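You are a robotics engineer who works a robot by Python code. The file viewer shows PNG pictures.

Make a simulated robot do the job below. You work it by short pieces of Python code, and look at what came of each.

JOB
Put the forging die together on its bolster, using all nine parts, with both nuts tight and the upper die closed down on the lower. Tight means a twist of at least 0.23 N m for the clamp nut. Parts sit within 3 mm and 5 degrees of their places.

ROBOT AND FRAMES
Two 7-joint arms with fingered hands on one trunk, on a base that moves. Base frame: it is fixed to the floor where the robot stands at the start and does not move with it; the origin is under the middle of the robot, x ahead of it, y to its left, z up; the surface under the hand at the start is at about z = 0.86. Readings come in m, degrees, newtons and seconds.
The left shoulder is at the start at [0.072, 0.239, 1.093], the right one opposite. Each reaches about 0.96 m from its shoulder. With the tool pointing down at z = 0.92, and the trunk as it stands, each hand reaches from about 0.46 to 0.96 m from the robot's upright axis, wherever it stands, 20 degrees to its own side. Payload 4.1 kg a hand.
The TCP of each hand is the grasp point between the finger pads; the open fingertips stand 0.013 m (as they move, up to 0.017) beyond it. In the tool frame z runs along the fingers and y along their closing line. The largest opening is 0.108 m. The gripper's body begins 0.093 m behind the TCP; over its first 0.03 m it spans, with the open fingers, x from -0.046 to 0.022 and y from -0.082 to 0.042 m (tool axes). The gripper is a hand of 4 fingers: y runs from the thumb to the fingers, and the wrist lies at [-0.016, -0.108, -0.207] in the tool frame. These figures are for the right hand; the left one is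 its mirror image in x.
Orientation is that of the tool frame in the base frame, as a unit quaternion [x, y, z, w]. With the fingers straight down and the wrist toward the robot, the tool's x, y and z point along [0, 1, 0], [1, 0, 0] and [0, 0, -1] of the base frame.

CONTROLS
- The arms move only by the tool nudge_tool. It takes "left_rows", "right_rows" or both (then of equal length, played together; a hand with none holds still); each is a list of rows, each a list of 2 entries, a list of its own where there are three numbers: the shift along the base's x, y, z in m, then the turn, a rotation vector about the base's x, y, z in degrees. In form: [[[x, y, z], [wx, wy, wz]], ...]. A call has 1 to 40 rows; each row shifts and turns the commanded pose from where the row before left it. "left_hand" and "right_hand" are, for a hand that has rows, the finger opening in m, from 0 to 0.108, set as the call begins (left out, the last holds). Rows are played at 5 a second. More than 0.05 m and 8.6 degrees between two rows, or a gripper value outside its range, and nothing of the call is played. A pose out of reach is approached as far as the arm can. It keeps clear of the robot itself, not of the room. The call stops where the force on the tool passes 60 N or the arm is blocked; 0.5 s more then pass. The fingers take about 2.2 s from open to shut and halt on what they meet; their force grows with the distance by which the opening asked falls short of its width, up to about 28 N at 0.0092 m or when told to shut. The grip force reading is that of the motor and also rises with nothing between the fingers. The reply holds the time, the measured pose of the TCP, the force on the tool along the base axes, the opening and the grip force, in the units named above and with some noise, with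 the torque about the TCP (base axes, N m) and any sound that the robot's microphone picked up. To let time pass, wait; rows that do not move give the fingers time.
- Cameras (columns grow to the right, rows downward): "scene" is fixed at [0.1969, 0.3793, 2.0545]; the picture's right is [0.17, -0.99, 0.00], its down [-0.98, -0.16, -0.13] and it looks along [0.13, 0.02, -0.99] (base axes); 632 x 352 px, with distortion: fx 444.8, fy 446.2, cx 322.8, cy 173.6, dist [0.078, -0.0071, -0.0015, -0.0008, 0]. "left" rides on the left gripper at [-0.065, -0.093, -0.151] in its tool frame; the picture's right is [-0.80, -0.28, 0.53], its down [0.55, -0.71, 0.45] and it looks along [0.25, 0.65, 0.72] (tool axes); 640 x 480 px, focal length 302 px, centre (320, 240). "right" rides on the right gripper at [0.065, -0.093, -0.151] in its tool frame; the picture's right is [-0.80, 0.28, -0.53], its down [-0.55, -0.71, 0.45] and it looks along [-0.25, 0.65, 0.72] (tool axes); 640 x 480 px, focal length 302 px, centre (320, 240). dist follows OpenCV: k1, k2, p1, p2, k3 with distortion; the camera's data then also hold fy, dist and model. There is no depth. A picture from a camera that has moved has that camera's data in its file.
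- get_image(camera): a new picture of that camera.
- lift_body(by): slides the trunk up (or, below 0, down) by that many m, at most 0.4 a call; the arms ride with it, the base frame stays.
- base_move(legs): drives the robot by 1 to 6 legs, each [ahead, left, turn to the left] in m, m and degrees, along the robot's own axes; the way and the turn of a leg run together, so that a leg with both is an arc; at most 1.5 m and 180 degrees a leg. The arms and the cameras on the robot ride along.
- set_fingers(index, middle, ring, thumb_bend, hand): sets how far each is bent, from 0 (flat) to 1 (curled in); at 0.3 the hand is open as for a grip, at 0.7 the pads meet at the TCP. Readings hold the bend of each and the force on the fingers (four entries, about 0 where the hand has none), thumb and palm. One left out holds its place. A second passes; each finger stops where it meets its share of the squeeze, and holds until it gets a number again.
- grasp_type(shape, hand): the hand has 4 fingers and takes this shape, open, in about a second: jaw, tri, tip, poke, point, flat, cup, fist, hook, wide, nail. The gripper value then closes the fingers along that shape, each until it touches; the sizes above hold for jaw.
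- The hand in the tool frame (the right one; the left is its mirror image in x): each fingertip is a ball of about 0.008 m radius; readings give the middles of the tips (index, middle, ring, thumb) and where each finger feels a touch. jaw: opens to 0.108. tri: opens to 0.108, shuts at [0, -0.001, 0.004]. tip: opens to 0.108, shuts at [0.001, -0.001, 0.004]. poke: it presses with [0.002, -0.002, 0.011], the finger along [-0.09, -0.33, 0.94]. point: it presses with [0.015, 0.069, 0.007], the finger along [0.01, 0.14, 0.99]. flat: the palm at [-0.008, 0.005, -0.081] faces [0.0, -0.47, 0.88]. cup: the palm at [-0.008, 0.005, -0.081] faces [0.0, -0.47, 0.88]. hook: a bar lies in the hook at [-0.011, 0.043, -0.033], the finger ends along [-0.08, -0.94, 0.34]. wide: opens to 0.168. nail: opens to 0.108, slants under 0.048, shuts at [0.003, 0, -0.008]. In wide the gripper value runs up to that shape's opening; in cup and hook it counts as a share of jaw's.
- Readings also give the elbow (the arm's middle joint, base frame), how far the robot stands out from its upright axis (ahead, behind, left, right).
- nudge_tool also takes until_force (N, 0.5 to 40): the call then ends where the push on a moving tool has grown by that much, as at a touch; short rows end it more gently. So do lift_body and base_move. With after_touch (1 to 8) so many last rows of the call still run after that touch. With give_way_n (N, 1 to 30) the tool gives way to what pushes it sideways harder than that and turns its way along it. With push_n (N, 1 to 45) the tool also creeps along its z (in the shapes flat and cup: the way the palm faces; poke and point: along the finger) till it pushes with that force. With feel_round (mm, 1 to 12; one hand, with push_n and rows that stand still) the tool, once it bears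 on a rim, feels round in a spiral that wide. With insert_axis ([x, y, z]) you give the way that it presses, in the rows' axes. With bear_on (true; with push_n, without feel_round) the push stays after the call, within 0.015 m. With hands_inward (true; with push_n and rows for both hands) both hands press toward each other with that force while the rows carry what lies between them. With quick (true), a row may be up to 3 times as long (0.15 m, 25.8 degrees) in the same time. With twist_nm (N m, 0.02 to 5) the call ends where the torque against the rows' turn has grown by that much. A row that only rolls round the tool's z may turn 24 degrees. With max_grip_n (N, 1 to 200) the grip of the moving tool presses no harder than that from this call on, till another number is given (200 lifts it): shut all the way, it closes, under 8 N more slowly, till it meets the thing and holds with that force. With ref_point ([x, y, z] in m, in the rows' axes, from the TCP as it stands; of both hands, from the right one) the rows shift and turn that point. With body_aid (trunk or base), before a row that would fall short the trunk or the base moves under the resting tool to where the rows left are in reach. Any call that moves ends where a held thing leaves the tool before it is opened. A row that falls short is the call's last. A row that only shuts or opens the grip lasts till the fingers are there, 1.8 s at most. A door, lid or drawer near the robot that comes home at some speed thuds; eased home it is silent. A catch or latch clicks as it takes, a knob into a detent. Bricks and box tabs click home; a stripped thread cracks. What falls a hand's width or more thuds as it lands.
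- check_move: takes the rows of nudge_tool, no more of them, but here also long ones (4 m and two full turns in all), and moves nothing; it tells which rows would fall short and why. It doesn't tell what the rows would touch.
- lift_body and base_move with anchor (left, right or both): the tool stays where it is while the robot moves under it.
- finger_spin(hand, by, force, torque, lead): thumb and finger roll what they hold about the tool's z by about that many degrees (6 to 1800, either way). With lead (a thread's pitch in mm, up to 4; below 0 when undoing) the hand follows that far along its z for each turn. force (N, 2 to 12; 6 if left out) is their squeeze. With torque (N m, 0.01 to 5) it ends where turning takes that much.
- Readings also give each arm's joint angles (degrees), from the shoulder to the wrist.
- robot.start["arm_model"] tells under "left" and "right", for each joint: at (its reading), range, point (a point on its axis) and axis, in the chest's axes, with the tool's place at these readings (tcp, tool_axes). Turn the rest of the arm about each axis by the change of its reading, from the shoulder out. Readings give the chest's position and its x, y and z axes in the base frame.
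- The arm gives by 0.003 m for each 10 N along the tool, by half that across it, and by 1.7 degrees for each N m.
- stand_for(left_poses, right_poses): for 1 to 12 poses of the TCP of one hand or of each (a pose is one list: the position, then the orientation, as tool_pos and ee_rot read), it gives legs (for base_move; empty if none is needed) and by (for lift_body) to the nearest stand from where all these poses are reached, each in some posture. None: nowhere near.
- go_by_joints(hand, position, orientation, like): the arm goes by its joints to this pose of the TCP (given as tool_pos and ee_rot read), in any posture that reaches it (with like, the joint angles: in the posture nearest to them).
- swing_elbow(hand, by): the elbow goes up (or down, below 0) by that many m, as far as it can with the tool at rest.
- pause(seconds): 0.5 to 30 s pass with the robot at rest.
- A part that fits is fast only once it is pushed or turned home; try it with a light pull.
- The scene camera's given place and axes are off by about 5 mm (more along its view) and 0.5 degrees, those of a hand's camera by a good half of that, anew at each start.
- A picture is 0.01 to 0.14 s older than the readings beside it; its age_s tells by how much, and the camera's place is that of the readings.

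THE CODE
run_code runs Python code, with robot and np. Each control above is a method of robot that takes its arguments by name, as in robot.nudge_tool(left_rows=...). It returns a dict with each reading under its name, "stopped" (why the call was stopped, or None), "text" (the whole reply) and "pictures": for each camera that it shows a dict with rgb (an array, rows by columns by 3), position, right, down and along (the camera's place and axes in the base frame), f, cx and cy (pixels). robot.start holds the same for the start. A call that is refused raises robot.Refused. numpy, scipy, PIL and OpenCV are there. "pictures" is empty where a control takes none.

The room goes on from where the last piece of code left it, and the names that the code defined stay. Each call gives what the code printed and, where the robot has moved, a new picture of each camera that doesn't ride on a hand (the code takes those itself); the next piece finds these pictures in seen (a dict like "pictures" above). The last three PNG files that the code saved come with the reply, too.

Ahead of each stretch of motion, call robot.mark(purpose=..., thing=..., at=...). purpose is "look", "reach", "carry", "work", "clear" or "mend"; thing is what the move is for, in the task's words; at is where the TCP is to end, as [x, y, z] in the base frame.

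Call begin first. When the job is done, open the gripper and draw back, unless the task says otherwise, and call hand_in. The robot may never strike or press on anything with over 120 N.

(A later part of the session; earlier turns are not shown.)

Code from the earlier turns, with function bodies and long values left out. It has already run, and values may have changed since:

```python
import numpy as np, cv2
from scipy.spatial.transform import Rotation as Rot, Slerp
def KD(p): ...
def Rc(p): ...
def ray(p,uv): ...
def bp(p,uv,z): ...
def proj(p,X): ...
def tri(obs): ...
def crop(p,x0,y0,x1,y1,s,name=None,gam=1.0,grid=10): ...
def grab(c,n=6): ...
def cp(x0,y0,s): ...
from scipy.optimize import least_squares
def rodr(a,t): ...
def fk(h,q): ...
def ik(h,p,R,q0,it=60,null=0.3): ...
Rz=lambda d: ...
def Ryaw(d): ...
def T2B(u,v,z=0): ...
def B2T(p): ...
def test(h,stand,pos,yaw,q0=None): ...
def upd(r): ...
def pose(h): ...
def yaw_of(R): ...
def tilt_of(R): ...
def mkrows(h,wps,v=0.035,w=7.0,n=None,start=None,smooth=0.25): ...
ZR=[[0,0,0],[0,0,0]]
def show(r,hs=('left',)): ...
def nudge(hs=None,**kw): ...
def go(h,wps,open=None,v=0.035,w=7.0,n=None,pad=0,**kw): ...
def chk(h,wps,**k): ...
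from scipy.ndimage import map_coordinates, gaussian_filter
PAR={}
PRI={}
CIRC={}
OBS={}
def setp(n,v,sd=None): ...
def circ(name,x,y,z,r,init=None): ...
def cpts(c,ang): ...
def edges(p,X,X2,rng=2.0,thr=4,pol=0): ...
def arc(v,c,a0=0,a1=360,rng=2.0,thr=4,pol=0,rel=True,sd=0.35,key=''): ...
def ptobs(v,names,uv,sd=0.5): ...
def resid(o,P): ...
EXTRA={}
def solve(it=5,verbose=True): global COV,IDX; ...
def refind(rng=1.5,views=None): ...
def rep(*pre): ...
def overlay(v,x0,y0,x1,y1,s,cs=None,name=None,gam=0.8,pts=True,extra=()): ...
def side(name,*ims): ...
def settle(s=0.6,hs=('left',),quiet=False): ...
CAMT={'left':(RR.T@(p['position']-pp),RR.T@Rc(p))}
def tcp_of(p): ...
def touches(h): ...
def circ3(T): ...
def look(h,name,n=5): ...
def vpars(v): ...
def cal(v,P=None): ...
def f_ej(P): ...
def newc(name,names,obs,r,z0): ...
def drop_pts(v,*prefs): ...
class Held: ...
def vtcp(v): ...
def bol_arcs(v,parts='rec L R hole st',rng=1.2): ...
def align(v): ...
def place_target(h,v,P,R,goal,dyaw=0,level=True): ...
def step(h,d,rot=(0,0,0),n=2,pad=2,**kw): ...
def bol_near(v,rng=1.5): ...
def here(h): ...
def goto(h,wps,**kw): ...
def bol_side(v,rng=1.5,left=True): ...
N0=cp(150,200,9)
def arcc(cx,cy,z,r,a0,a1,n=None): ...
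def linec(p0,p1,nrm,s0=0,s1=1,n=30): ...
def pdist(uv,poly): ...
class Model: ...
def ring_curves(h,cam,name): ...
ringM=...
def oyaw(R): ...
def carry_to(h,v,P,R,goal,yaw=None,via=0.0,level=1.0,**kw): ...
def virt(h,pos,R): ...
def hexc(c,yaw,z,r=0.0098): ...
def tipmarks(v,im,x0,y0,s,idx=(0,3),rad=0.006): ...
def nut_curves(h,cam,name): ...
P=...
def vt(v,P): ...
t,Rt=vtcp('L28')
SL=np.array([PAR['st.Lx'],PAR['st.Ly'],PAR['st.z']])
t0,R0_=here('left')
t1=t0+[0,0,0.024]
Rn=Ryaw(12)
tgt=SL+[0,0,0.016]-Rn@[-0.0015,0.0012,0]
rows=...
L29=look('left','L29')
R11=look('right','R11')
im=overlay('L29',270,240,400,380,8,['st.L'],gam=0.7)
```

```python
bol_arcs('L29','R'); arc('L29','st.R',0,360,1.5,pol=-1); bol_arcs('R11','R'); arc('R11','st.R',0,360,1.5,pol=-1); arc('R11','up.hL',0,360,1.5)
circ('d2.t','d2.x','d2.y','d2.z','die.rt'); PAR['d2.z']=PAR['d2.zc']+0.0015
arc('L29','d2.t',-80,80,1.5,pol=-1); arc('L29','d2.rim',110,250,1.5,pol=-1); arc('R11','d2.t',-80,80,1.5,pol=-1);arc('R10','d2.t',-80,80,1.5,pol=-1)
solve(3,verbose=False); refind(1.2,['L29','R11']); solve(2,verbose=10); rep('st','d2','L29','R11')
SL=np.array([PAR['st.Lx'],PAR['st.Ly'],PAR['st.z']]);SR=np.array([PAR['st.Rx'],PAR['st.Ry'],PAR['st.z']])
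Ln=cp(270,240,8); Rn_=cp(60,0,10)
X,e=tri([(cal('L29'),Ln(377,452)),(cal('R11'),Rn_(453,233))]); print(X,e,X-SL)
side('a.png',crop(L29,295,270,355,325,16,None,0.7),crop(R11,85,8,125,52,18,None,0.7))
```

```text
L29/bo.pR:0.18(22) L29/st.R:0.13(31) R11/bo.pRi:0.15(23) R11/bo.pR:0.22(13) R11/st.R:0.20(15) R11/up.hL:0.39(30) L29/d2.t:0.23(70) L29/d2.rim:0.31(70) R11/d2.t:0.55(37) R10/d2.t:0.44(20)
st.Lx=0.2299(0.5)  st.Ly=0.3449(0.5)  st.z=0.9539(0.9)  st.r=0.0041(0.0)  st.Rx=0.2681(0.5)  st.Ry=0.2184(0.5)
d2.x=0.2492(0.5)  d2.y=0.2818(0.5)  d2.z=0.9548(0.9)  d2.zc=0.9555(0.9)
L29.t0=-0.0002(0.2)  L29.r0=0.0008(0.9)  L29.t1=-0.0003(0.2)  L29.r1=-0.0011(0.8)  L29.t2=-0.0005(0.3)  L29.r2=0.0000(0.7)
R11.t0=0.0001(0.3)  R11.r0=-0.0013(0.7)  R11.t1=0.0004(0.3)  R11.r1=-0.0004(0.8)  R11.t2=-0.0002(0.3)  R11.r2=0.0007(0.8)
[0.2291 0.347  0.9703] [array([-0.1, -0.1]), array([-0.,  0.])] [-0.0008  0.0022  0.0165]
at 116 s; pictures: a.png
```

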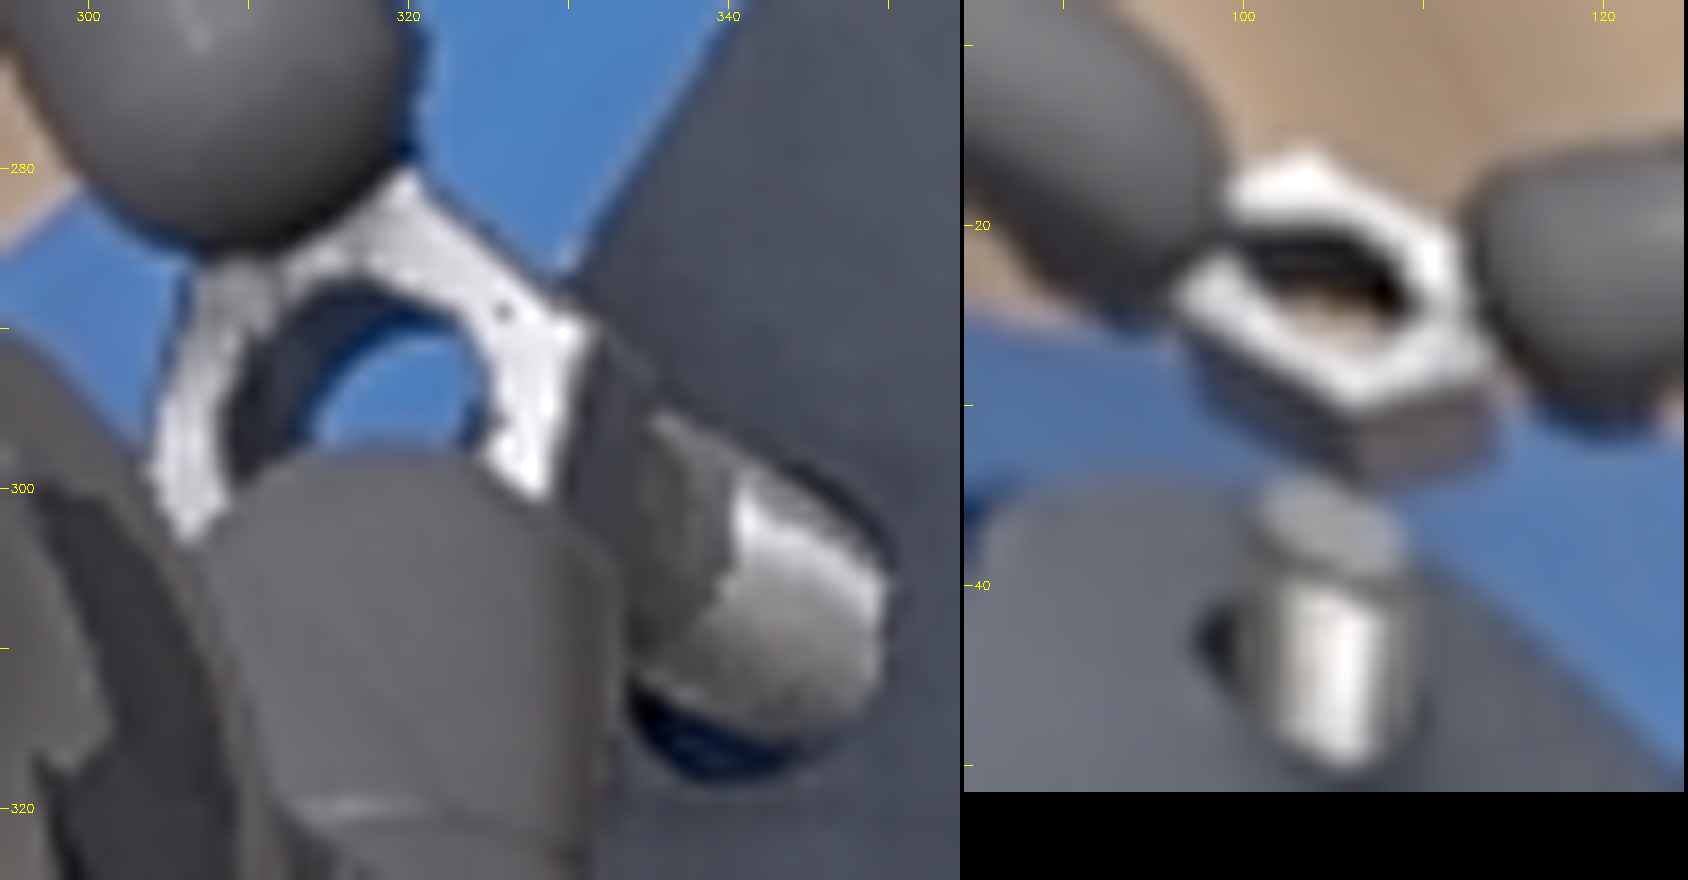

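```python
La=cp(295,270,16); Ra=cp(85-964/18,8,18)
def nut_fit_pts(obs,P0,yaw0,sd_r=8):
    def pts(x): 
        R=Rot.from_rotvec(x[3:]).as_matrix()@Rz(yaw0); return P0+x[:3],R
    def res(x):
        P,R=pts(x); o=[]
        for v,k,dz,uv,sd in obs:
            q=np.array([0.0096*np.cos(np.radians(k)),0.0096*np.sin(np.radians(k)),dz]) if k is not None else np.array([0,0,dz])
            o.append((proj(CV[v],P+R@q)-uv)/sd)
        return np.concatenate(o+[np.degrees(x[3:])/sd_r])
    CV={v:cal(v) for v in set(o[0] for o in obs)}
    so=least_squares(res,np.zeros(6),x_scale=[1e-3]*3+[1e-2]*3); P,R=pts(so.x); sd=np.sqrt(np.diag(np.linalg.inv(so.jac.T@so.jac)))
    print(P,np.degrees(R[:2,2]).round(1),oyaw(R).round(1),(sd[:3]*1e3).round(2),np.degrees(sd[3:]).round(1),so.fun.round(1)); return P,R
obs=[('L29',-30,0,La(408,172),.5),('L29',-90,0,La(598,322),.5),('L29',90,0,La(152,468),.7),('L29',30,0,La(195,268),.8),
 ('R11',90,0,Ra(1308,150),.5),('R11',210,0,Ra(1172,295),.5),('R11',-90,0,Ra(1350,410),.4),('R11',-30,0,Ra(1492,375),.5),('R11',-90,-0.008,Ra(1365,495),.6),('R11',-30,-0.008,Ra(1500,455),.6)]
P,R=nut_fit_pts(obs,X,12)
def nut_curves2(h,cam,name):
    c=nut_curves(h,cam,name)
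    if name=='left': return [q for q in c if q[0] in ('e1','e5','e4')]+[('hole',arcc(0,0,0,h['rh'],-95,95,16),1),('holeb',arcc(0,0,-h['H'],h['rh'],-10,70,9),-1)]
    return [q for q in c if q[0] in ('e1','e4','e5','b4','b5')]
nutH=Model(nut_curves2,dict(af=0.0165,H=0.008,rh=0.0053),{})
P,R=nutH.fit(['L29','R11'],P,R,sd_p=(0.001,)*3,sd_r=(3,3,3),rngs=(1.2,1.0))
print('bottom - stud',P-R[:,2]*0.008-SL)
side('a.png',nutH.draw('L29',295,270,355,325,14),nutH.draw('R11',85,8,125,52,16))
```

```text
[0.2292 0.3463 0.9711] [ -4.7 -11.2] 5.0 [0.18 0.3  0.32] [1.8 2.2 1.1] [ 2.  -0.6 -0.2 -0.2 -2.2  2.8  0.1 -0.9 -0.1 -0.4  1.2  0.9  0.2 -1.3  0.2 -0.6 -0.5  0.5 -0.1  1.2  1.4 -0.5 -0.8]
P [0.2294 0.347  0.9703] tilt [-7.38 -9.37] yaw 5.01 sd mm [0.07 0.04 0.06] deg [0.54 0.58 1.24] [('e1', 8, 0.81), ('e4', 9, 0.43), ('e5', 1, 0.7), ('hole', 16, 0.45), ('holeb', 8, 0.08), ('e1', 9, 0.05), ('e4', 9, 0.2), ('b4', 7, 0.11), ('e5', 9, 0.1), ('b5', 7, 0.23)]
bottom - stud [0.0006 0.0034 0.0086]
at 116 s; pictures: a.png
```

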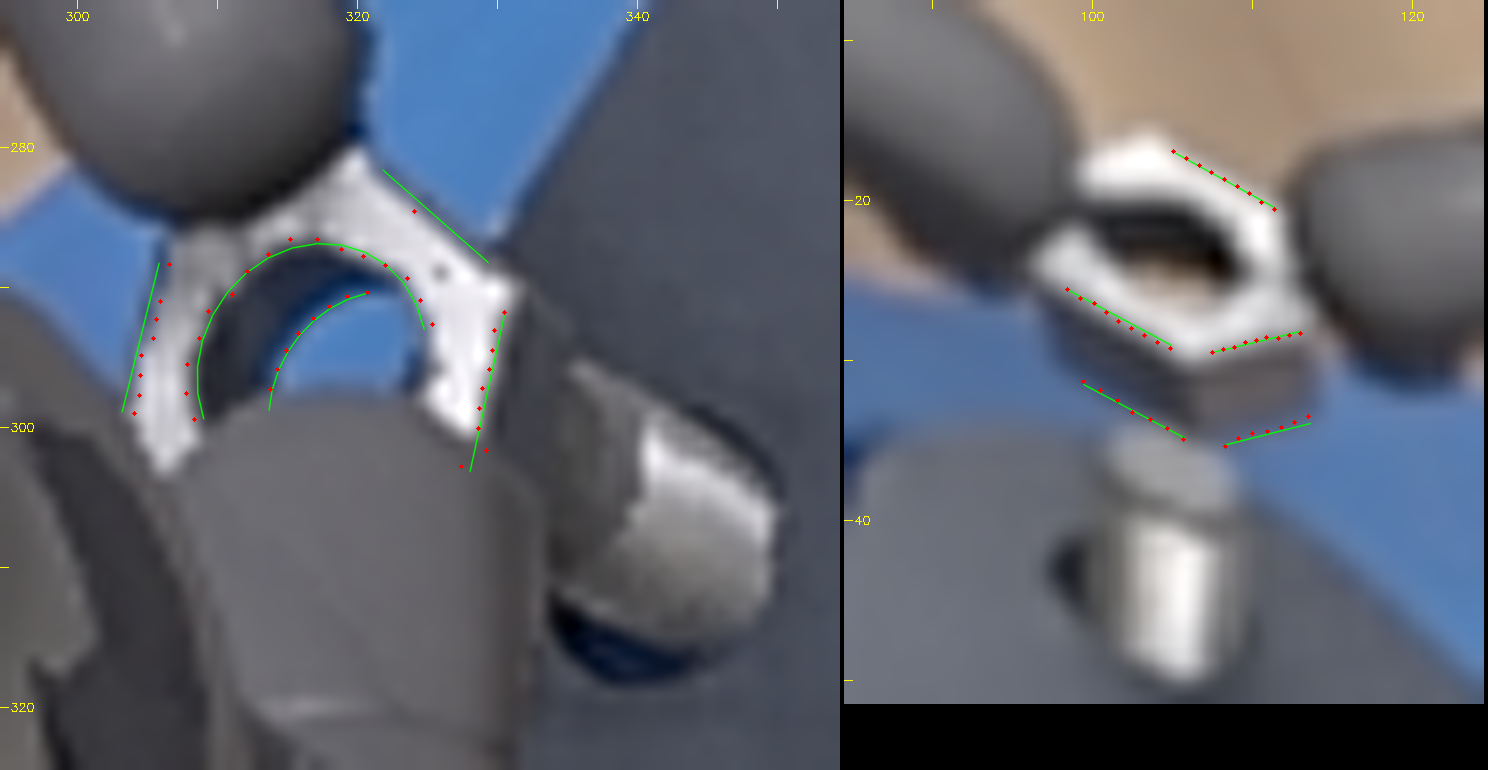

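```python
t,Rt=vtcp('L29'); nutT=Rt.T@(P-t); nutR=Rt.T@R
Rav=R@Rot.from_rotvec(R.T@np.array([0,np.radians(1.2),0])).as_matrix()
r=carry_to('left','L29',P,Rav,SL+[0,0,0.008+0.003],level=0.9,v_=0.004,w=4,pad=1)
def both(i):
    l=look('left',f'L{i}'); q=look('right',f'R{i}'); return l,q
L30,R30=both(30)
def nut_refs(i,side_='L'):
    l=f'L{i}';q=f'R{i}'
    bol_arcs(l,'R',2); 
    if side_=='L': arc(l,'st.R',0,360,2,pol=-1); arc(l,'d2.rim',110,250,2,pol=-1); arc(q,'st.R',0,360,1.5,pol=-1)
    bol_arcs(q,'R'); arc(q,'up.hL',0,360,1.5)
    solve(2,verbose=False); refind(1.2,[l,q]); solve(2,verbose=8)
nut_refs(30)
t,Rt=vtcp('L30'); P,R=nutH.fit(['L30','R30'],t+Rt@nutT,Rt@nutR,sd_p=(0.001,)*3,sd_r=(4,4,4),rngs=(1.5,1.0))
SL=np.array([PAR['st.Lx'],PAR['st.Ly'],PAR['st.z']]); print('bottom - stud',P-R[:,2]*0.008-SL)
side('a.png',nutH.draw('L30',290,265,355,325,13,['st.L']),nutH.draw('R30',85,8,125,52,16,['st.L']))
```

```text
t 117.1 stopped: None
left pos [0.2302, 0.3442, 0.962] yaw 11.71 tilt [-5.46 -8.21] F [0.1, 0.2, -0.9] M [0.01, 0.0, -0.01] open 0.0109 grip 5.0
   ff [3.7, 0.0, 0.0, 0.0, 4.0, 0.0] tips [[-0.0029, 0.0143, -0.0077], [0.0088, -0.0033, -0.0618], [0.0272, -0.0049, -0.068], [-0.0013, -0.013, -0.0086]] 
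   q [27.9, 44.3, -61.5, 129.4, 16.1, -85.3, 82.2] elbow [-0.058, 0.6426, 1.1306]
  | left_touch: [[0.0007, 0.0087, -0.0017], -, -, [0.0031, -0.0083, -0.0007]]
  | left joints allow a turn about the tool's z of: [260.0, -80.0]
L30 tcp [0.227  0.3453 0.961 ] vs reading (mm) [-3.2  1.1 -1. ] deg [ 0.2  -0.11  0.05] sd 0.0
R30 tcp [ 0.3244 -0.0366  1.1011] vs reading (mm) [1.5 1.2 1.8] deg [0.21 0.02 0.04] sd 0.0
L30/bo.pRi:0.12(36) L30/bo.pR:0.11(21) L30/st.R:0.19(30) L30/d2.rim:0.26(70) R30/st.R:0.17(15) R30/bo.pRi:0.18(23) R30/bo.pR:0.14(13) R30/up.hL:0.32(30)
P [0.2295 0.3444 0.9651] tilt [-3.1  -2.11] yaw 4.86 sd mm [0.09 0.08 0.13] deg [0.67 1.23 1.18] [('e1', 6, 0.39), ('e4', 6, 0.17), ('e5', 9, 0.14), ('hole', 14, 0.54), ('holeb', 1, 0.21), ('e1', 9, 0.16), ('e4', 9, 0.25), ('b4', 6, 0.57), ('e5', 9, 0.07), ('b5', 4, 0.52)]
bottom - stud [ 0.0002 -0.0001  0.0034]
at 117 s; pictures: scene, a.png
```

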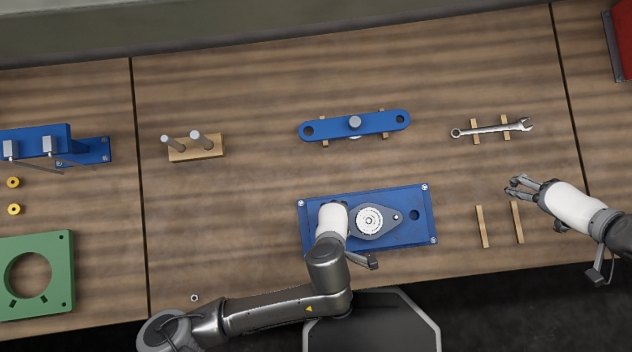

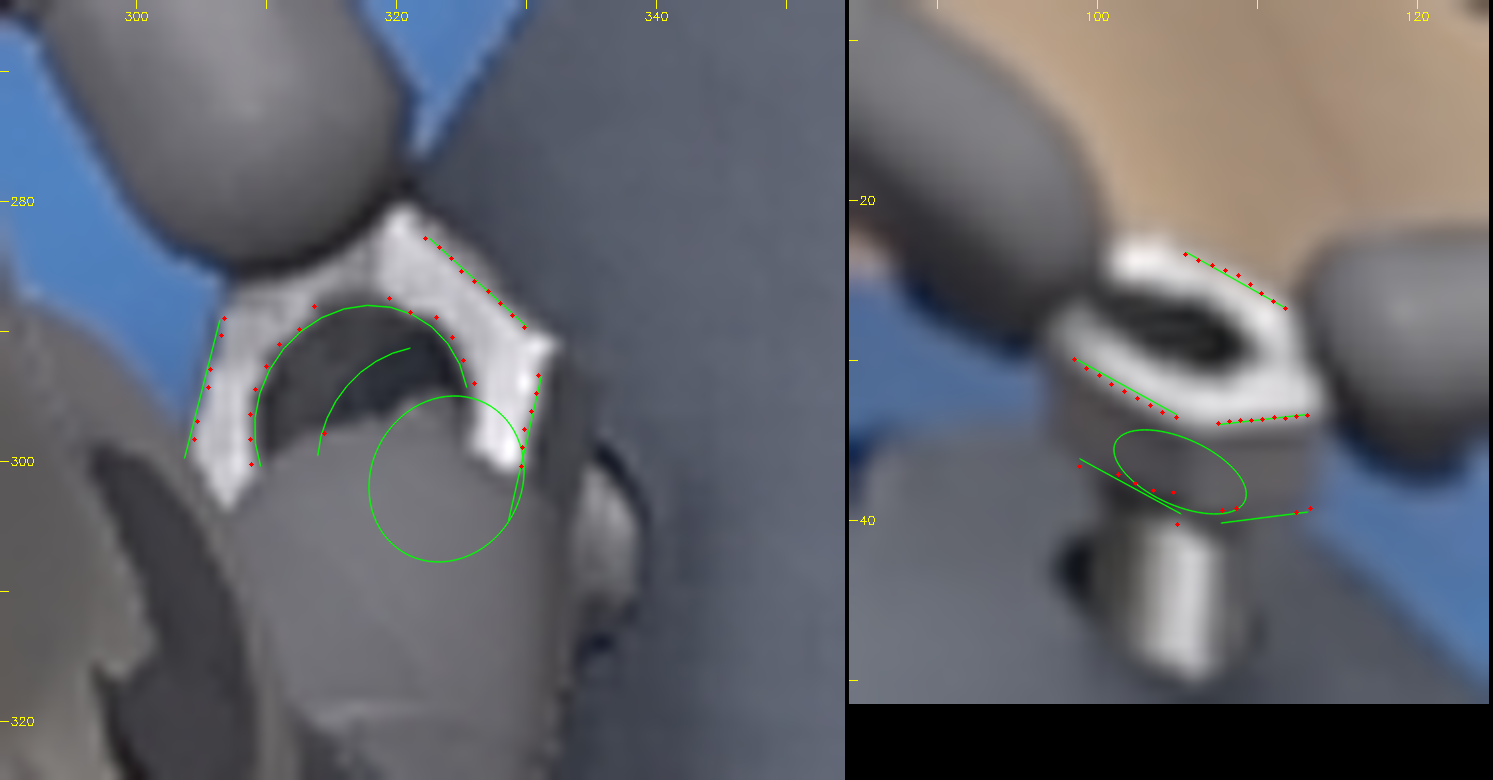

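```python
nutT=Rt.T@(P-t); nutR=Rt.T@R
r=nudge(left_rows=[[[0,0,-0.0015],[0,0,0]]]*7,until_force=2.0)
L31,R31=both(31); nut_refs(31)
t,Rt=vtcp('L31'); P,R=nutH.fit(['L31','R31'],t+Rt@nutT,Rt@nutR,sd_p=(0.001,0.001,0.002),sd_r=(4,4,4),rngs=(2,1.2,1.0))
SL=np.array([PAR['st.Lx'],PAR['st.Ly'],PAR['st.z']]); print('bottom - stud',P-R[:,2]*0.008-SL, 'in tool',Rt.T@(P-t))
side('a.png',nutH.draw('L31',290,265,355,325,13,['st.L']),nutH.draw('R31',85,12,125,56,16,['st.L']))
```

```text
t 119.1 stopped: stopped in row 7 (left hand): the force on the tool changed by as much as was asked; the commanded pose now lies on the row's line, as far along as the tool got
left pos [0.2313, 0.3453, 0.9546] yaw 11.72 tilt [-5.39 -8.12] F [3.2, 0.7, -0.2] M [0.02, -0.02, -0.02] open 0.0076 grip 5.1
   ff [4.1, 0.0, 0.0, 0.0, 0.0, 0.1] tips [[-0.0034, 0.0117, -0.0084], [0.0088, -0.0033, -0.0618], [0.0272, -0.0049, -0.068], [-0.0016, -0.0079, -0.0096]] 
   q [27.4, 44.0, -61.8, 128.4, 15.4, -84.4, 82.0] elbow [-0.0615, 0.6393, 1.1302]
  | left_touch: [[0.0014, 0.008, -0.0007], -, -, -]
  | left joints allow a turn about the tool's z of: [80.0, -40.0]
  | stopped in row 7 (left hand): the force on the tool changed by as much as was asked; the commanded pose now lies on the row's line, as far along as the tool got
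L31 tcp [0.2297 0.3451 0.9549] vs reading (mm) [-1.6 -0.2  0.3] deg [ 0.12 -0.11  0.14] sd 8e-05
R31 tcp [ 0.3248 -0.0367  1.101 ] vs reading (mm) [1.7 1.  1.7] deg [0.22 0.04 0.04] sd 0.0
L31/bo.pRi:0.11(37) L31/bo.pR:0.10(21) L31/st.R:0.16(31) L31/d2.rim:0.21(70) R31/st.R:0.15(15) R31/bo.pRi:0.15(23) R31/bo.pR:0.16(13) R31/up.hL:0.29(30)
P [0.232  0.3444 0.9558] tilt [-3.48  3.23] yaw -1.05 sd mm [0.14 0.14 0.23] deg [0.8  1.89 2.  ] [('e1', 4, 0.58), ('e4', 5, 0.48), ('hole', 5, 0.26), ('e1', 6, 0.38), ('b4', 7, 0.37), ('e5', 9, 0.13)]
bottom - stud [ 0.0028 -0.001  -0.0054] in tool [-0.0008  0.0017 -0.001 ]
at 121 s; pictures: scene, a.png
```

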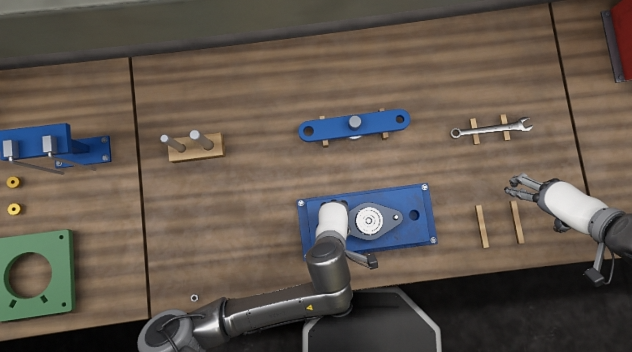

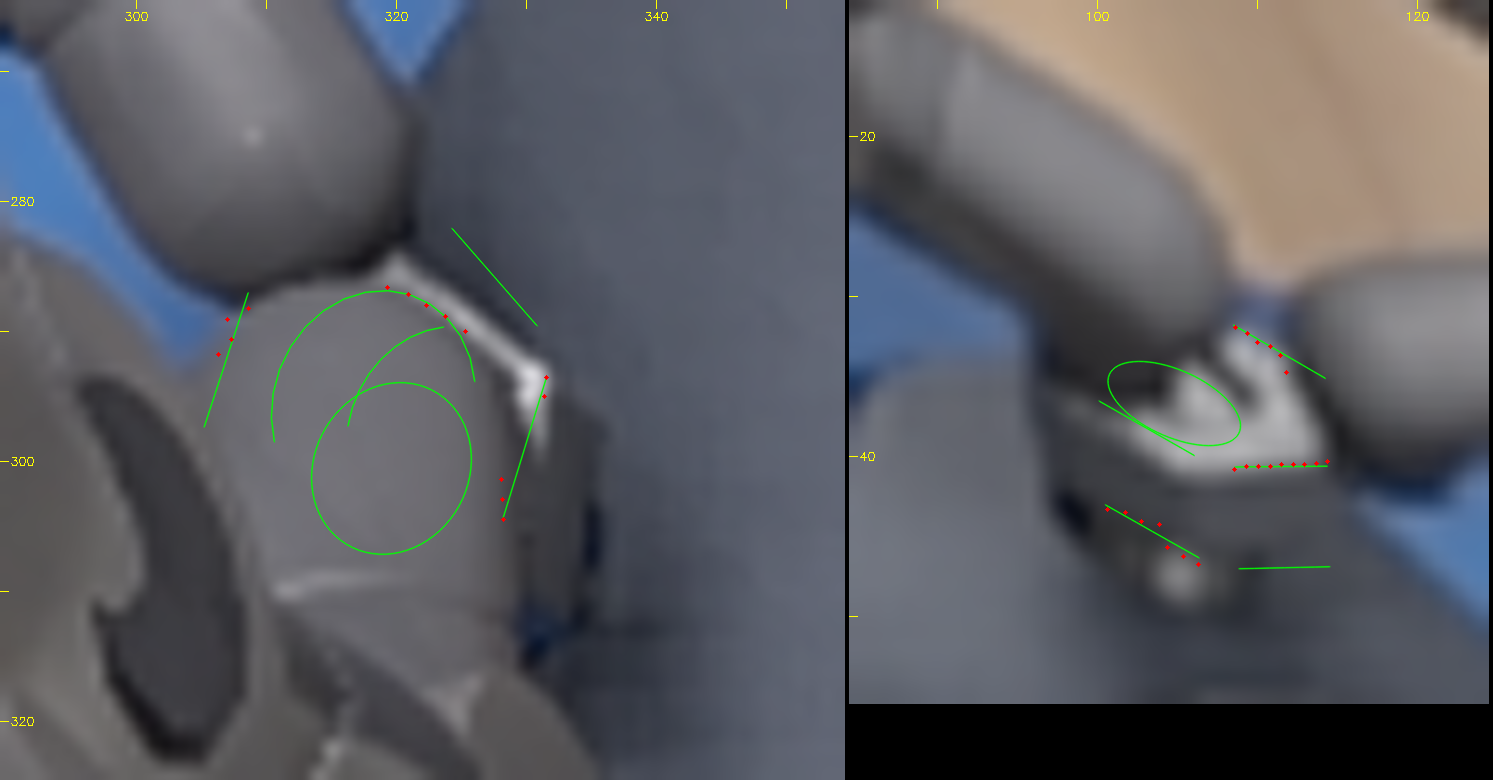

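```python
robot.mark(purpose='work',thing='first nut',at=(SL+[0,0,-0.009]).round(3).tolist())
Rn=Ryaw(12); PINCH=np.array([-0.002,0.0003,0])
t0,R0_=here('left'); tgt=SL+[0,0,-0.001]-Rn@PINCH
r=nudge(left_rows=[[[0,0,0.0015],[0,0,0]],ZR]+mkrows('left',[(tgt,Rn)],start=(t0+[0,0,0.0015],R0_),v=0.004,w=4)+[ZR],left_hand=0.029)
L32,R32=both(32); nut_refs(32)
SL=np.array([PAR['st.Lx'],PAR['st.Ly'],PAR['st.z']])
side('a.png',overlay('L32',285,260,355,335,11,['st.L'],gam=0.7),overlay('R32',80,12,130,60,16,['st.L'],gam=0.7))
t,Rt=vtcp('L32'); print('stud top in tool',Rt.T@(SL-t))
```

```text
t 122.7 stopped: None
left pos [0.2282, 0.3454, 0.9535] yaw 12.18 tilt [-0.54 -0.3 ] F [-0.1, 0.2, -0.8] M [-0.01, 0.0, 0.01] open 0.0291 grip 0.1
   ff [0.0, 0.0, 0.1, 0.0, 0.1, 0.0] tips [[-0.0014, 0.0217, -0.006], [0.0083, -0.0041, -0.0508], [0.0271, -0.0075, -0.0583], [-0.0002, -0.0229, -0.009]] 
   q [27.7, 41.5, -67.0, 128.0, 4.5, -90.3, 82.1] elbow [-0.0554, 0.6262, 1.1193]
  | left joints allow a turn about the tool's z of: [90.0, -30.0]
L32 tcp [0.2258 0.3454 0.9516] vs reading (mm) [-2.4  0.  -1.9] deg [0.18 0.08 0.13] sd 0.0
R32 tcp [ 0.3244 -0.0367  1.1011] vs reading (mm) [1.6 1.2 1.8] deg [0.11 0.05 0.04] sd 0.0
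L32/bo.pRi:0.12(39) L32/bo.pR:0.13(22) L32/st.R:0.23(33) L32/d2.rim:0.20(70) R32/st.R:0.16(15) R32/bo.pRi:0.15(23) R32/bo.pR:0.14(13) R32/up.hL:0.27(29)
stud top in tool [-0.0009  0.0027 -0.0006]
at 123 s; pictures: scene, a.png
```

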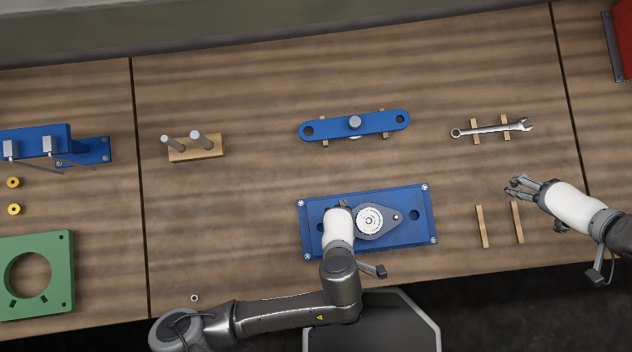

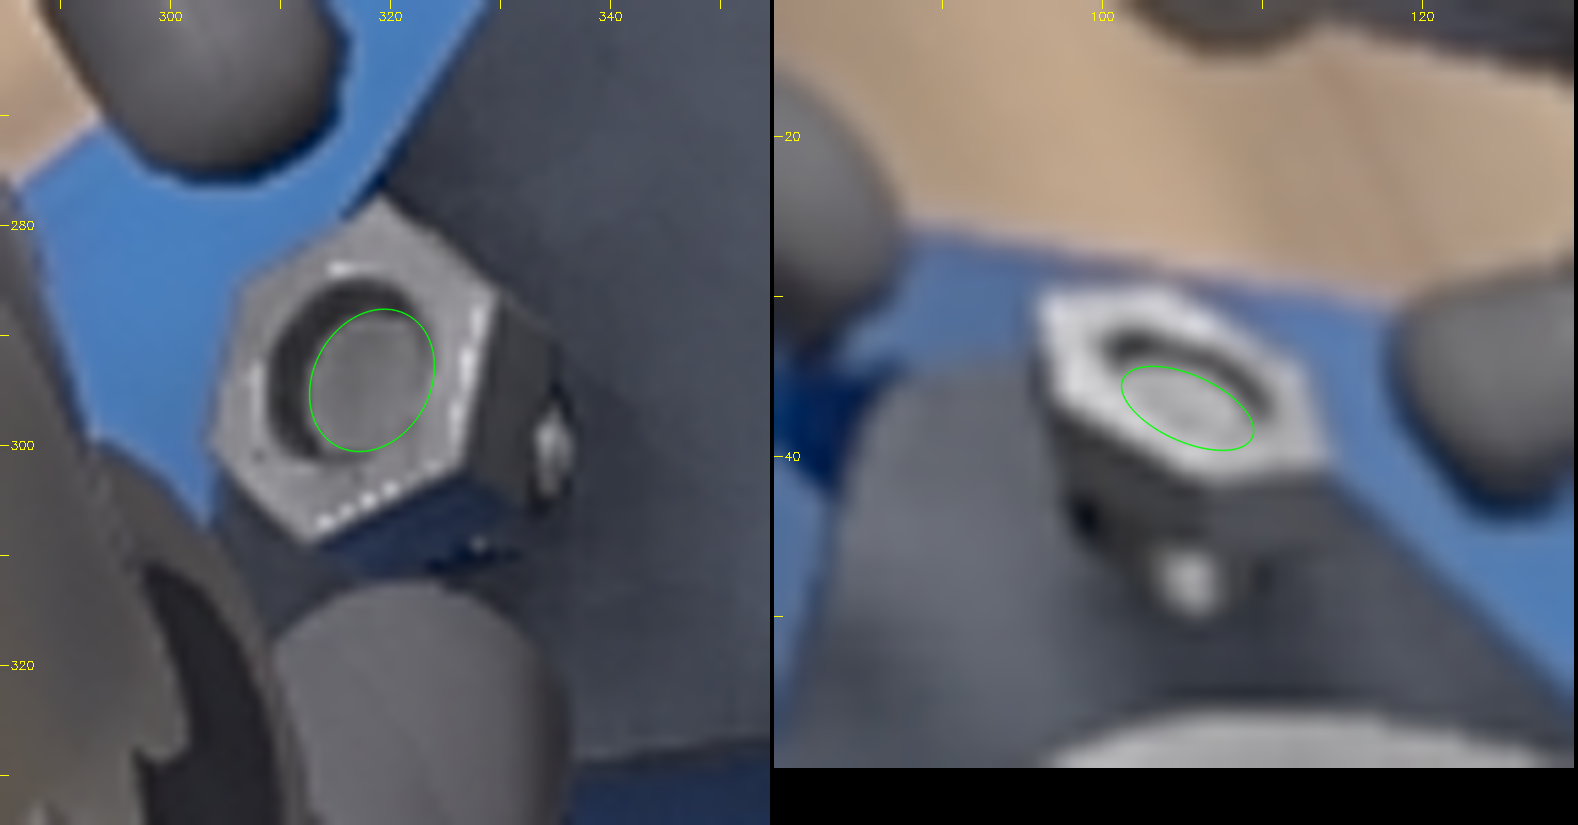

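```python
def nut_curves3(h,cam,name):
    c=nut_curves(h,cam,name)
    return [q for q in c if q[0][0]=='e']+([('hole',arcc(0,0,0,h['rh'],0,360,24),1)] if False else [])
nutS=Model(nut_curves3,dict(af=0.0165,H=0.008,rh=0.0053),{})
def nut_on_stud(i,S,z0=None,views=None,zs=None,show_=True,skip=()):
    """coarse search in height and turn by edge strength, then fit"""
    vs=views or [f'L{i}',f'R{i}']; ps=[cal(v) for v in vs]
    for p in ps:
        if 'g' not in p: p['g']=gaussian_filter(p['rgb'].mean(2),0.6)
    best=[]
    for z in (zs if zs is not None else np.arange(-0.007,0.0041,0.0004)):
        for yw in np.arange(0,60,3):
            P=S+[0,0,z];R=Rz(yw);sc=0
            for p in ps:
                cs=[c for c in nut_curves3(nutS.shape,np.zeros(3),'')]; X=np.vstack([c[1][0] for c in cs]);N=np.vstack([c[1][1] for c in cs])
                a_=proj(p,P+(X-0.0007*N)@R.T);b_=proj(p,P+(X+0.0007*N)@R.T)
                sc+=np.clip(map_coordinates(p['g'],a_.T[::-1],order=1)-map_coordinates(p['g'],b_.T[::-1],order=1),-10,40).mean()
            best.append((sc,z,yw))
    sc,z,yw=max(best); print('coarse',round(sc,1),round(z*1e3,1),yw)
    P,R=nutS.fit(vs,S+[0,0,z],Rz(yw),sd_p=(0.0004,0.0004,0.002),sd_r=(2,2,4),rngs=(1.3,1.0),skip=skip)
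    print('nut top - stud top (mm)',((P-S)*1e3).round(2),'yaw mod 60: %.1f'%(oyaw(R)%60))
    if show_:
        ims=[]
        for v,p in zip(vs,ps):
            u=proj(p,S).astype(int); w=34 if v[0]=='L' else 22; ims.append(nutS.draw(v,u[0]-w,max(0,u[1]-w),u[0]+w,u[1]+w,12 if v[0]=='L' else 18))
        side('a.png',*ims)
    return P,R
P,R=nut_on_stud(32,SL)
p=cal('L32'); ringS=Model(lambda h,cam,nm:[('e',arcc(0,-h['S'],0,h['re']-0.0004,200,340),0),('n',linec(*(lambda n:(n*(h['ro']-.0004),n*(h['re']-.0004)+[0,-h['S'],0],n))(np.array([-np.sqrt(1-((h['ro']-h['re'])/h['S'])**2),-(h['ro']-h['re'])/h['S'],0]))),-1),
  ('n2',linec(*(lambda n:(n*(h['ro']-.0004),n*(h['re']-.0004)+[0,h['S'],0],n))(np.array([-np.sqrt(1-((h['ro']-h['re'])/h['S'])**2),(h['ro']-h['re'])/h['S'],0])),0,0.7),-1),('w',arcc(0,0,0,h['ro']-.0004,155,205),-1)],ringM.shape,{})
Pr,Rr_=ringS.fit(['L32','L29'],np.array([PAR['bo.x'],PAR['bo.y'],0.941]),Rz(16.6),sd_p=(0.0007,0.0007,0.003),sd_r=(0.3,0.3,1)); print('ring top - stud top',Pr[2]-SL[2])
side('b.png',ringS.draw('L32',300,120,620,360,4))
```

```text
coarse 61.3 2.2 9
P [0.2294 0.3451 0.9554] tilt [ 0.27 -2.3 ] yaw 8.58 sd mm [0.05 0.09 0.1 ] deg [0.45 0.49 0.75] [('e0', 9, 0.42), ('e1', 9, 0.26), ('e2', 9, 0.46), ('e3', 9, 0.04), ('e4', 9, 0.25), ('e5', 9, 0.44), ('e0', 9, 0.13), ('e1', 9, 0.11), ('e2', 9, 0.11), ('e3', 9, 0.12), ('e4', 9, 0.37), ('e5', 9, 0.13)]
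nut top - stud top (mm) [-0.15  0.09  2.09] yaw mod 60: 8.6
P [0.2479 0.2819 0.9411] tilt [-0.3   0.11] yaw 16.92 sd mm [0.19 0.08 0.53] deg [0.26 0.22 0.09] [('e', 49, 0.39), ('n', 30, 0.1), ('n2', 30, 0.18), ('w', 44, 0.12), ('e', 49, 0.42), ('n', 30, 0.12), ('n2', 30, 0.24), ('w', 44, 0.14)]
ring top - stud top -0.012246753224473217
at 123 s; pictures: a.png, b.png
```

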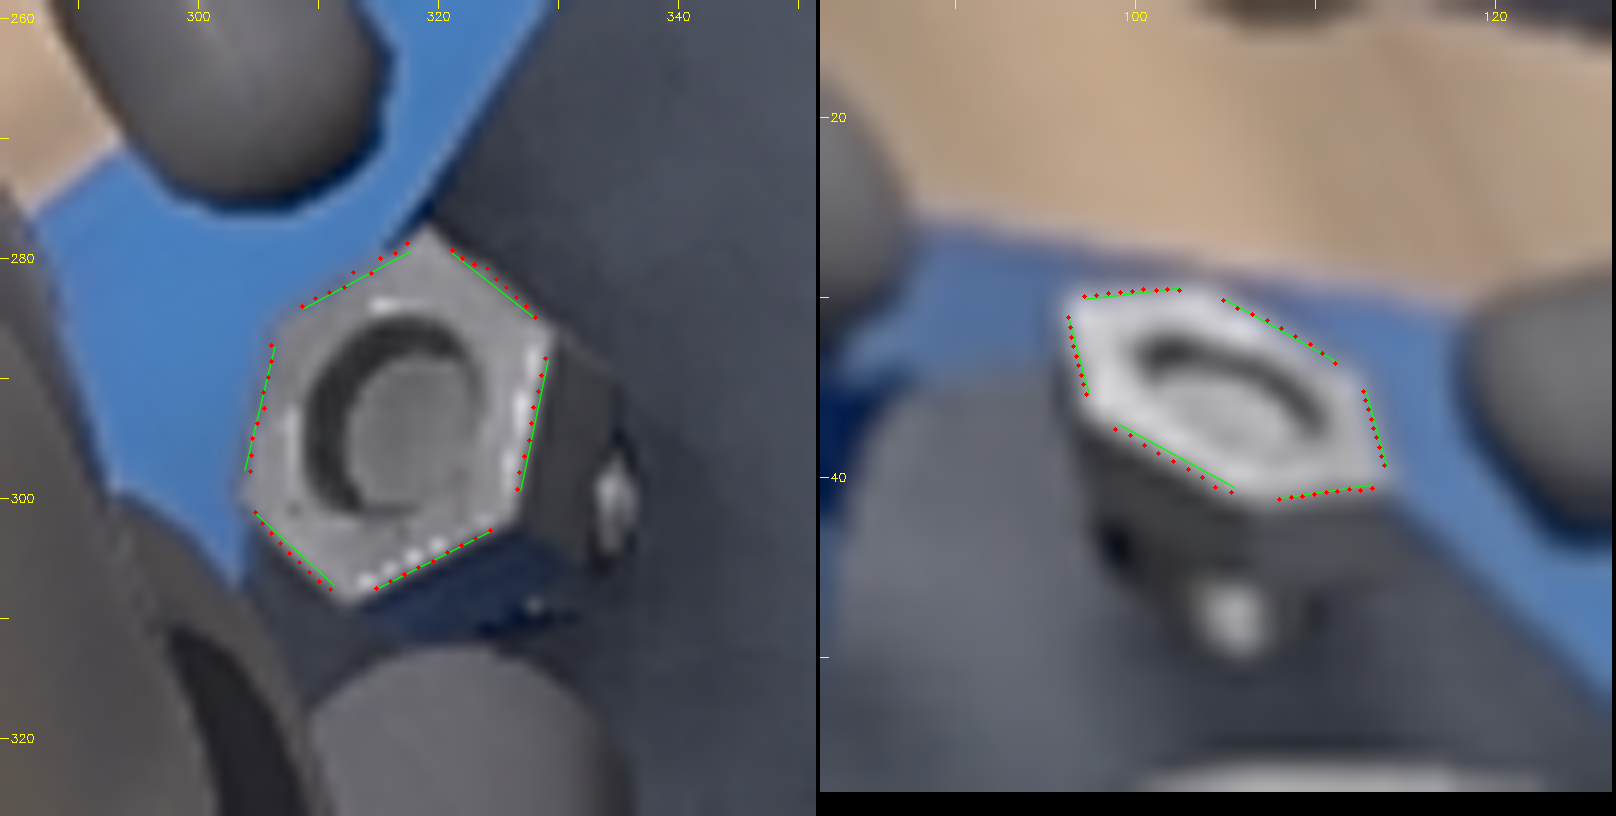

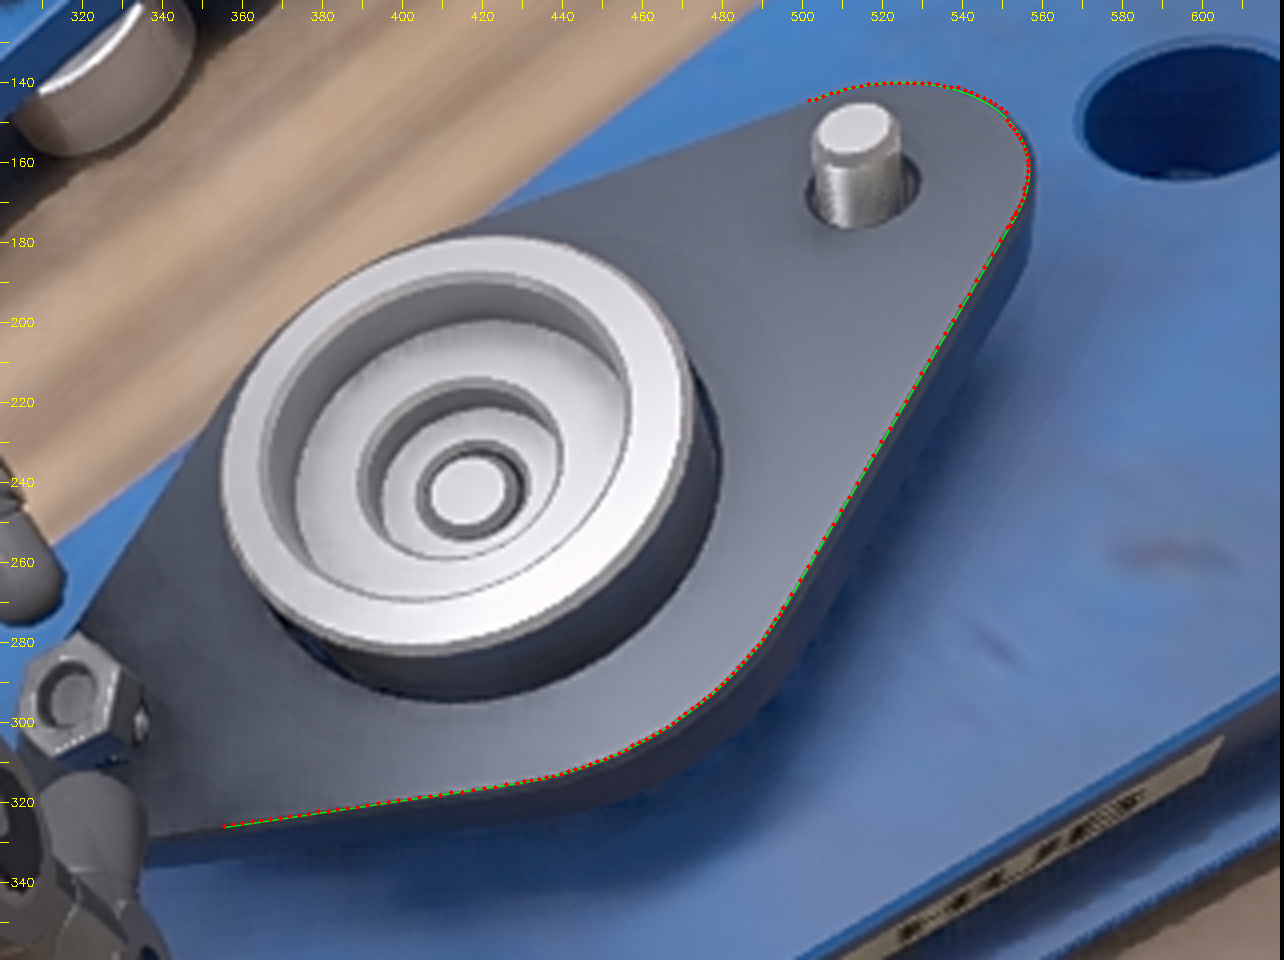

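```python
SL=np.array([PAR['st.Lx'],PAR['st.Ly'],PAR['st.z']])
t,Rt=vtcp('L32'); Rn=Ryaw(11); PINCH=np.array([-0.0016,0.0002,0])
tgt=np.array([SL[0],SL[1],P[2]-0.0095])-Rn@PINCH
r=nudge(left_rows=mkrows('left',[(tgt,Rn)],start=(t,Rt),v=0.003,w=2)+[ZR],left_hand=0.025)
print(here('left')[0]-tgt)
r=upd(robot.finger_spin(hand='left',by=360,force=5,torque=0.08,lead=1.5)); show(r); print(r['text'].split('\n')[-3:])
L33,R33=both(33); nut_refs(33); SL=np.array([PAR['st.Lx'],PAR['st.Ly'],PAR['st.z']])
P,R=nut_on_stud(33,SL)
t,Rt=vtcp('L33'); print('nut top in tool',Rt.T@(P-t))
```

```text
t 123.6 stopped: None
left pos [0.2287, 0.3454, 0.9452] yaw 10.87 tilt [0.16 0.02] F [0.2, -0.5, -0.9] M [0.05, 0.02, 0.02] open 0.0267 grip 0.0
   ff [0.0, 0.1, 0.0, 0.0, 0.0, 0.0] tips [[-0.0019, 0.0196, -0.0074], [0.0083, -0.0041, -0.0508], [0.0264, -0.0077, -0.06], [0.0003, -0.0202, -0.009]] 
   q [27.2, 41.9, -67.7, 127.0, 3.0, -87.9, 81.3] elbow [-0.0613, 0.6297, 1.1181]
  | left joints allow a turn about the tool's z of: [90.0, -30.0]
[-0.0003 -0.0007 -0.0011]
t 155.5 stopped: the grip shut on nothing
left pos [0.2323, 0.3531, 0.9536] yaw -83.58 tilt [ 0.38 -0.67] F [-0.4, -4.0, -0.1] M [0.06, 0.01, 0.01] open 0.008 grip 4.9
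   ff [4.1, 0.0, 0.1, 0.0, 0.0, 0.0] tips [[-0.0025, 0.0183, -0.007], [0.0089, -0.0033, -0.0598], [0.0271, -0.0076, -0.0684], [-0.0036, -0.0017, -0.0099]] 
   q [65.3, 60.2, -93.8, 118.2, 88.4, -29.0, -31.6] elbow [0.0382, 0.6879, 1.3392]
  | left_touch: [[-0.0046, 0.0163, 0.0006], -, -, -]
  | fingers rolled: 130.0
  | strokes: 2
  | stopped: the grip shut on nothing
['fingers rolled: 130.0', 'strokes: 2', 'stopped: the grip shut on nothing']
L33 tcp [0.2344 0.3524 0.955 ] vs reading (mm) [ 2.1 -0.7  1.4] deg [-0.08 -0.06 -0.02] sd 0.0
R33 tcp [ 0.3233 -0.0374  1.1009] vs reading (mm) [-0.3  0.2  0.9] deg [ 0.11 -0.01 -0.  ] sd 4e-05
L33/bo.pRi:0.36(5) L33/bo.pR:0.47(9) L33/st.R:0.52(15) L33/d2.rim:0.30(31) R33/st.R:0.19(15) R33/bo.pRi:0.20(23) R33/bo.pR:0.17(13) R33/up.hL:0.24(29)
coarse 20.5 0.6 48
P [0.2296 0.3449 0.9537] tilt [1.24 0.52] yaw 55.24 sd mm [0.09 0.11 0.11] deg [0.71 1.08 1.78] [('e1', 3, 0.52), ('e2', 5, 0.54), ('e3', 2, 0.8), ('e4', 4, 0.7), ('e0', 2, 0.47), ('e1', 8, 0.67), ('e2', 9, 0.36), ('e3', 9, 0.17), ('e4', 2, 0.25)]
nut top - stud top (mm) [0.05 0.13 0.41] yaw mod 60: 55.2
nut top in tool [-0.0043  0.0075  0.0006]
at 157 s; pictures: scene, a.png
```

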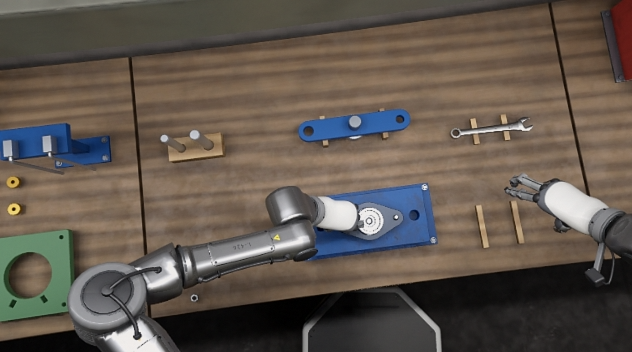

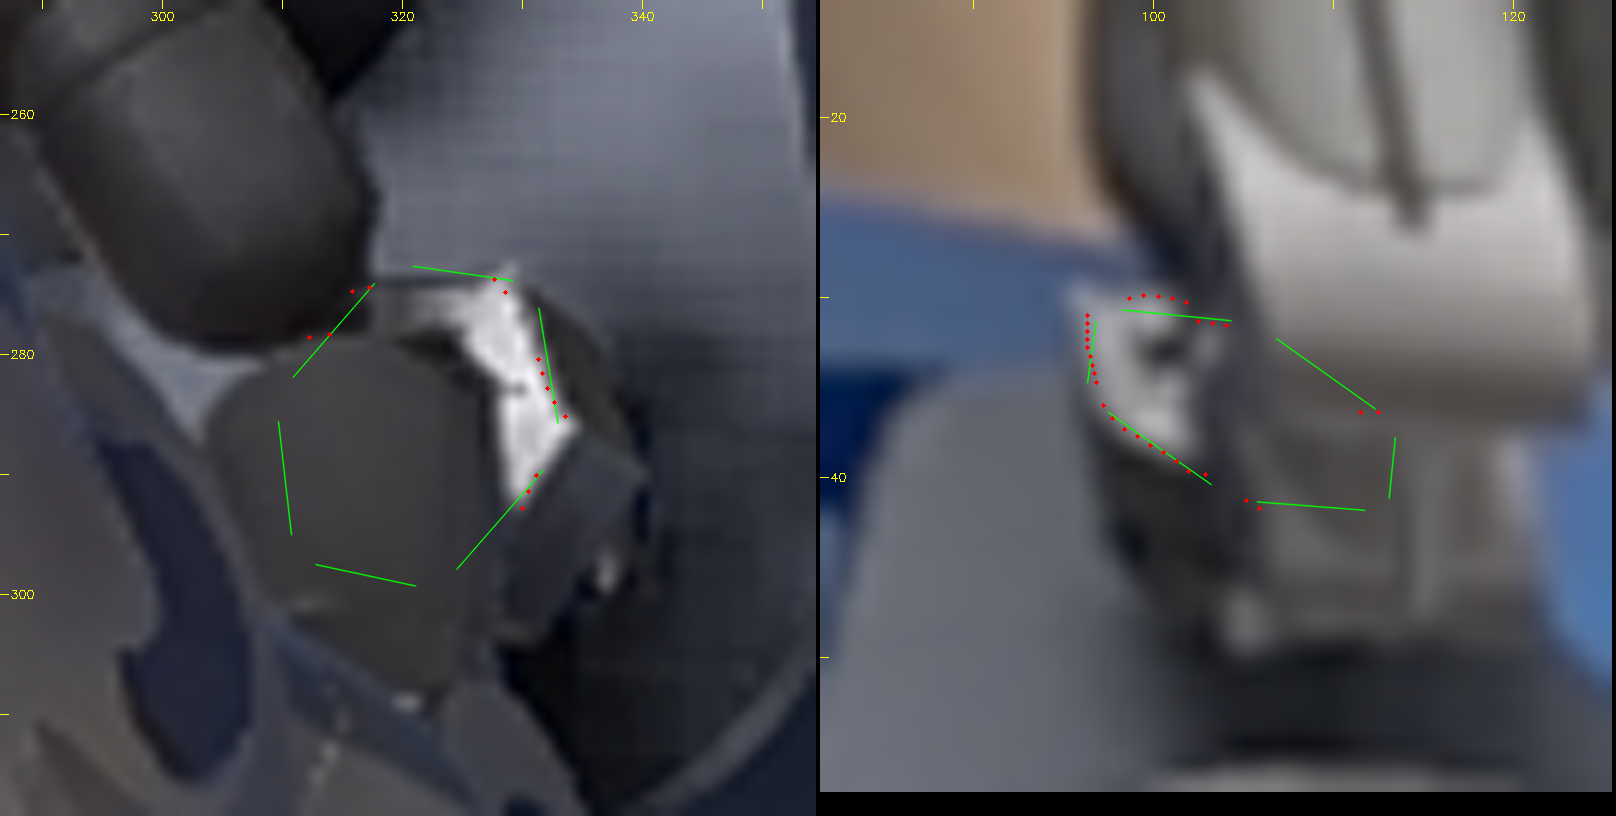

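```python
for k in [k for k in OBS if k[0]=='L33']: del OBS[k]
solve(2,verbose=False); SL=np.array([PAR['st.Lx'],PAR['st.Ly'],PAR['st.z']])
side('b.png',crop(R33,40,0,240,160,6,None,0.7))
robot.mark(purpose='mend',thing='first nut',at=(SL+[0,0,0.002]).round(3).tolist())
t0,R0_=here('left'); Rn=Ryaw(22); tgt=SL+[0,0,0.003]-Rn@PINCH
rows=[[[0,0,0.002],[0,0,0]]]*2+mkrows('left',[(tgt+[0,0,0.002],Ryaw(-10)),(tgt,Rn)],start=(t0+[0,0,0.004],R0_),v=0.004,w=7)+[ZR]
print(robot.check_move(left_rows=rows)['text'])
r=nudge(left_rows=rows,left_hand=0.027)
L34,R34=both(34); nut_refs(34); SL=np.array([PAR['st.Lx'],PAR['st.Ly'],PAR['st.z']])
P,R=nut_on_stud(34,SL)
t,Rt=vtcp('L34'); print('nut top in tool',Rt.T@(P-t))
overlay('L34',200,100,640,480,3,name='c.png',cs=['st.L','st.R','bo.pR','d2.rim'])
```

```text
every row is in reach
left fingertips at the last pose, as now bent (base frame): [[0.247, 0.352, 0.963], [0.222, 0.354, 1.018], [0.213, 0.371, 1.025], [0.227, 0.343, 0.966]]
t 162.2 stopped: None
left pos [0.2273, 0.3454, 0.9567] yaw 21.92 tilt [-0.03 -0.25] F [-0.4, -0.2, 0.4] M [-0.01, 0.01, 0.0] open 0.0271 grip 0.0
   ff [0.0, 0.0, 0.0, 0.0, 0.1, 0.0] tips [[-0.001, 0.0216, -0.0071], [0.01, -0.0037, -0.0507], [0.0271, -0.0071, -0.0602], [0.0002, -0.0218, -0.0095]] 
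   q [25.6, 36.8, -64.2, 127.1, 1.3, -98.7, 86.2] elbow [-0.0568, 0.6028, 1.0962]
  | left joints allow a turn about the tool's z of: [100.0, -20.0]
L34 tcp [0.2263 0.3462 0.9565] vs reading (mm) [-1.   0.8 -0.2] deg [ 0.06 -0.09  0.07] sd 0.0
R34 tcp [ 0.3233 -0.0371  1.1009] vs reading (mm) [-0.2  0.2  1. ] deg [ 0.1  -0.02  0.  ] sd 0.0
L34/bo.pRi:0.09(12) L34/bo.pR:0.22(10) L34/st.R:0.20(34) L34/d2.rim:0.41(40) R34/st.R:0.22(15) R34/bo.pRi:0.18(23) R34/bo.pR:0.17(13) R34/up.hL:0.24(29)
coarse 65.5 1.8 6
P [0.2296 0.3458 0.9545] tilt [ 0.73 -2.65] yaw 5.90 sd mm [0.05 0.09 0.11] deg [0.44 0.54 0.75] [('e0', 9, 0.54), ('e1', 8, 0.11), ('e2', 9, 0.27), ('e3', 9, 0.11), ('e4', 9, 0.23), ('e5', 9, 0.17), ('e0', 9, 0.33), ('e1', 9, 0.13), ('e2', 9, 0.05), ('e3', 9, 0.24), ('e4', 9, 0.44), ('e5', 9, 0.14)]
nut top - stud top (mm) [0.1  0.74 1.16] yaw mod 60: 5.9
nut top in tool [-0.0017  0.0024  0.0029]
at 162 s; pictures: scene, b.png, a.png, c.png
```

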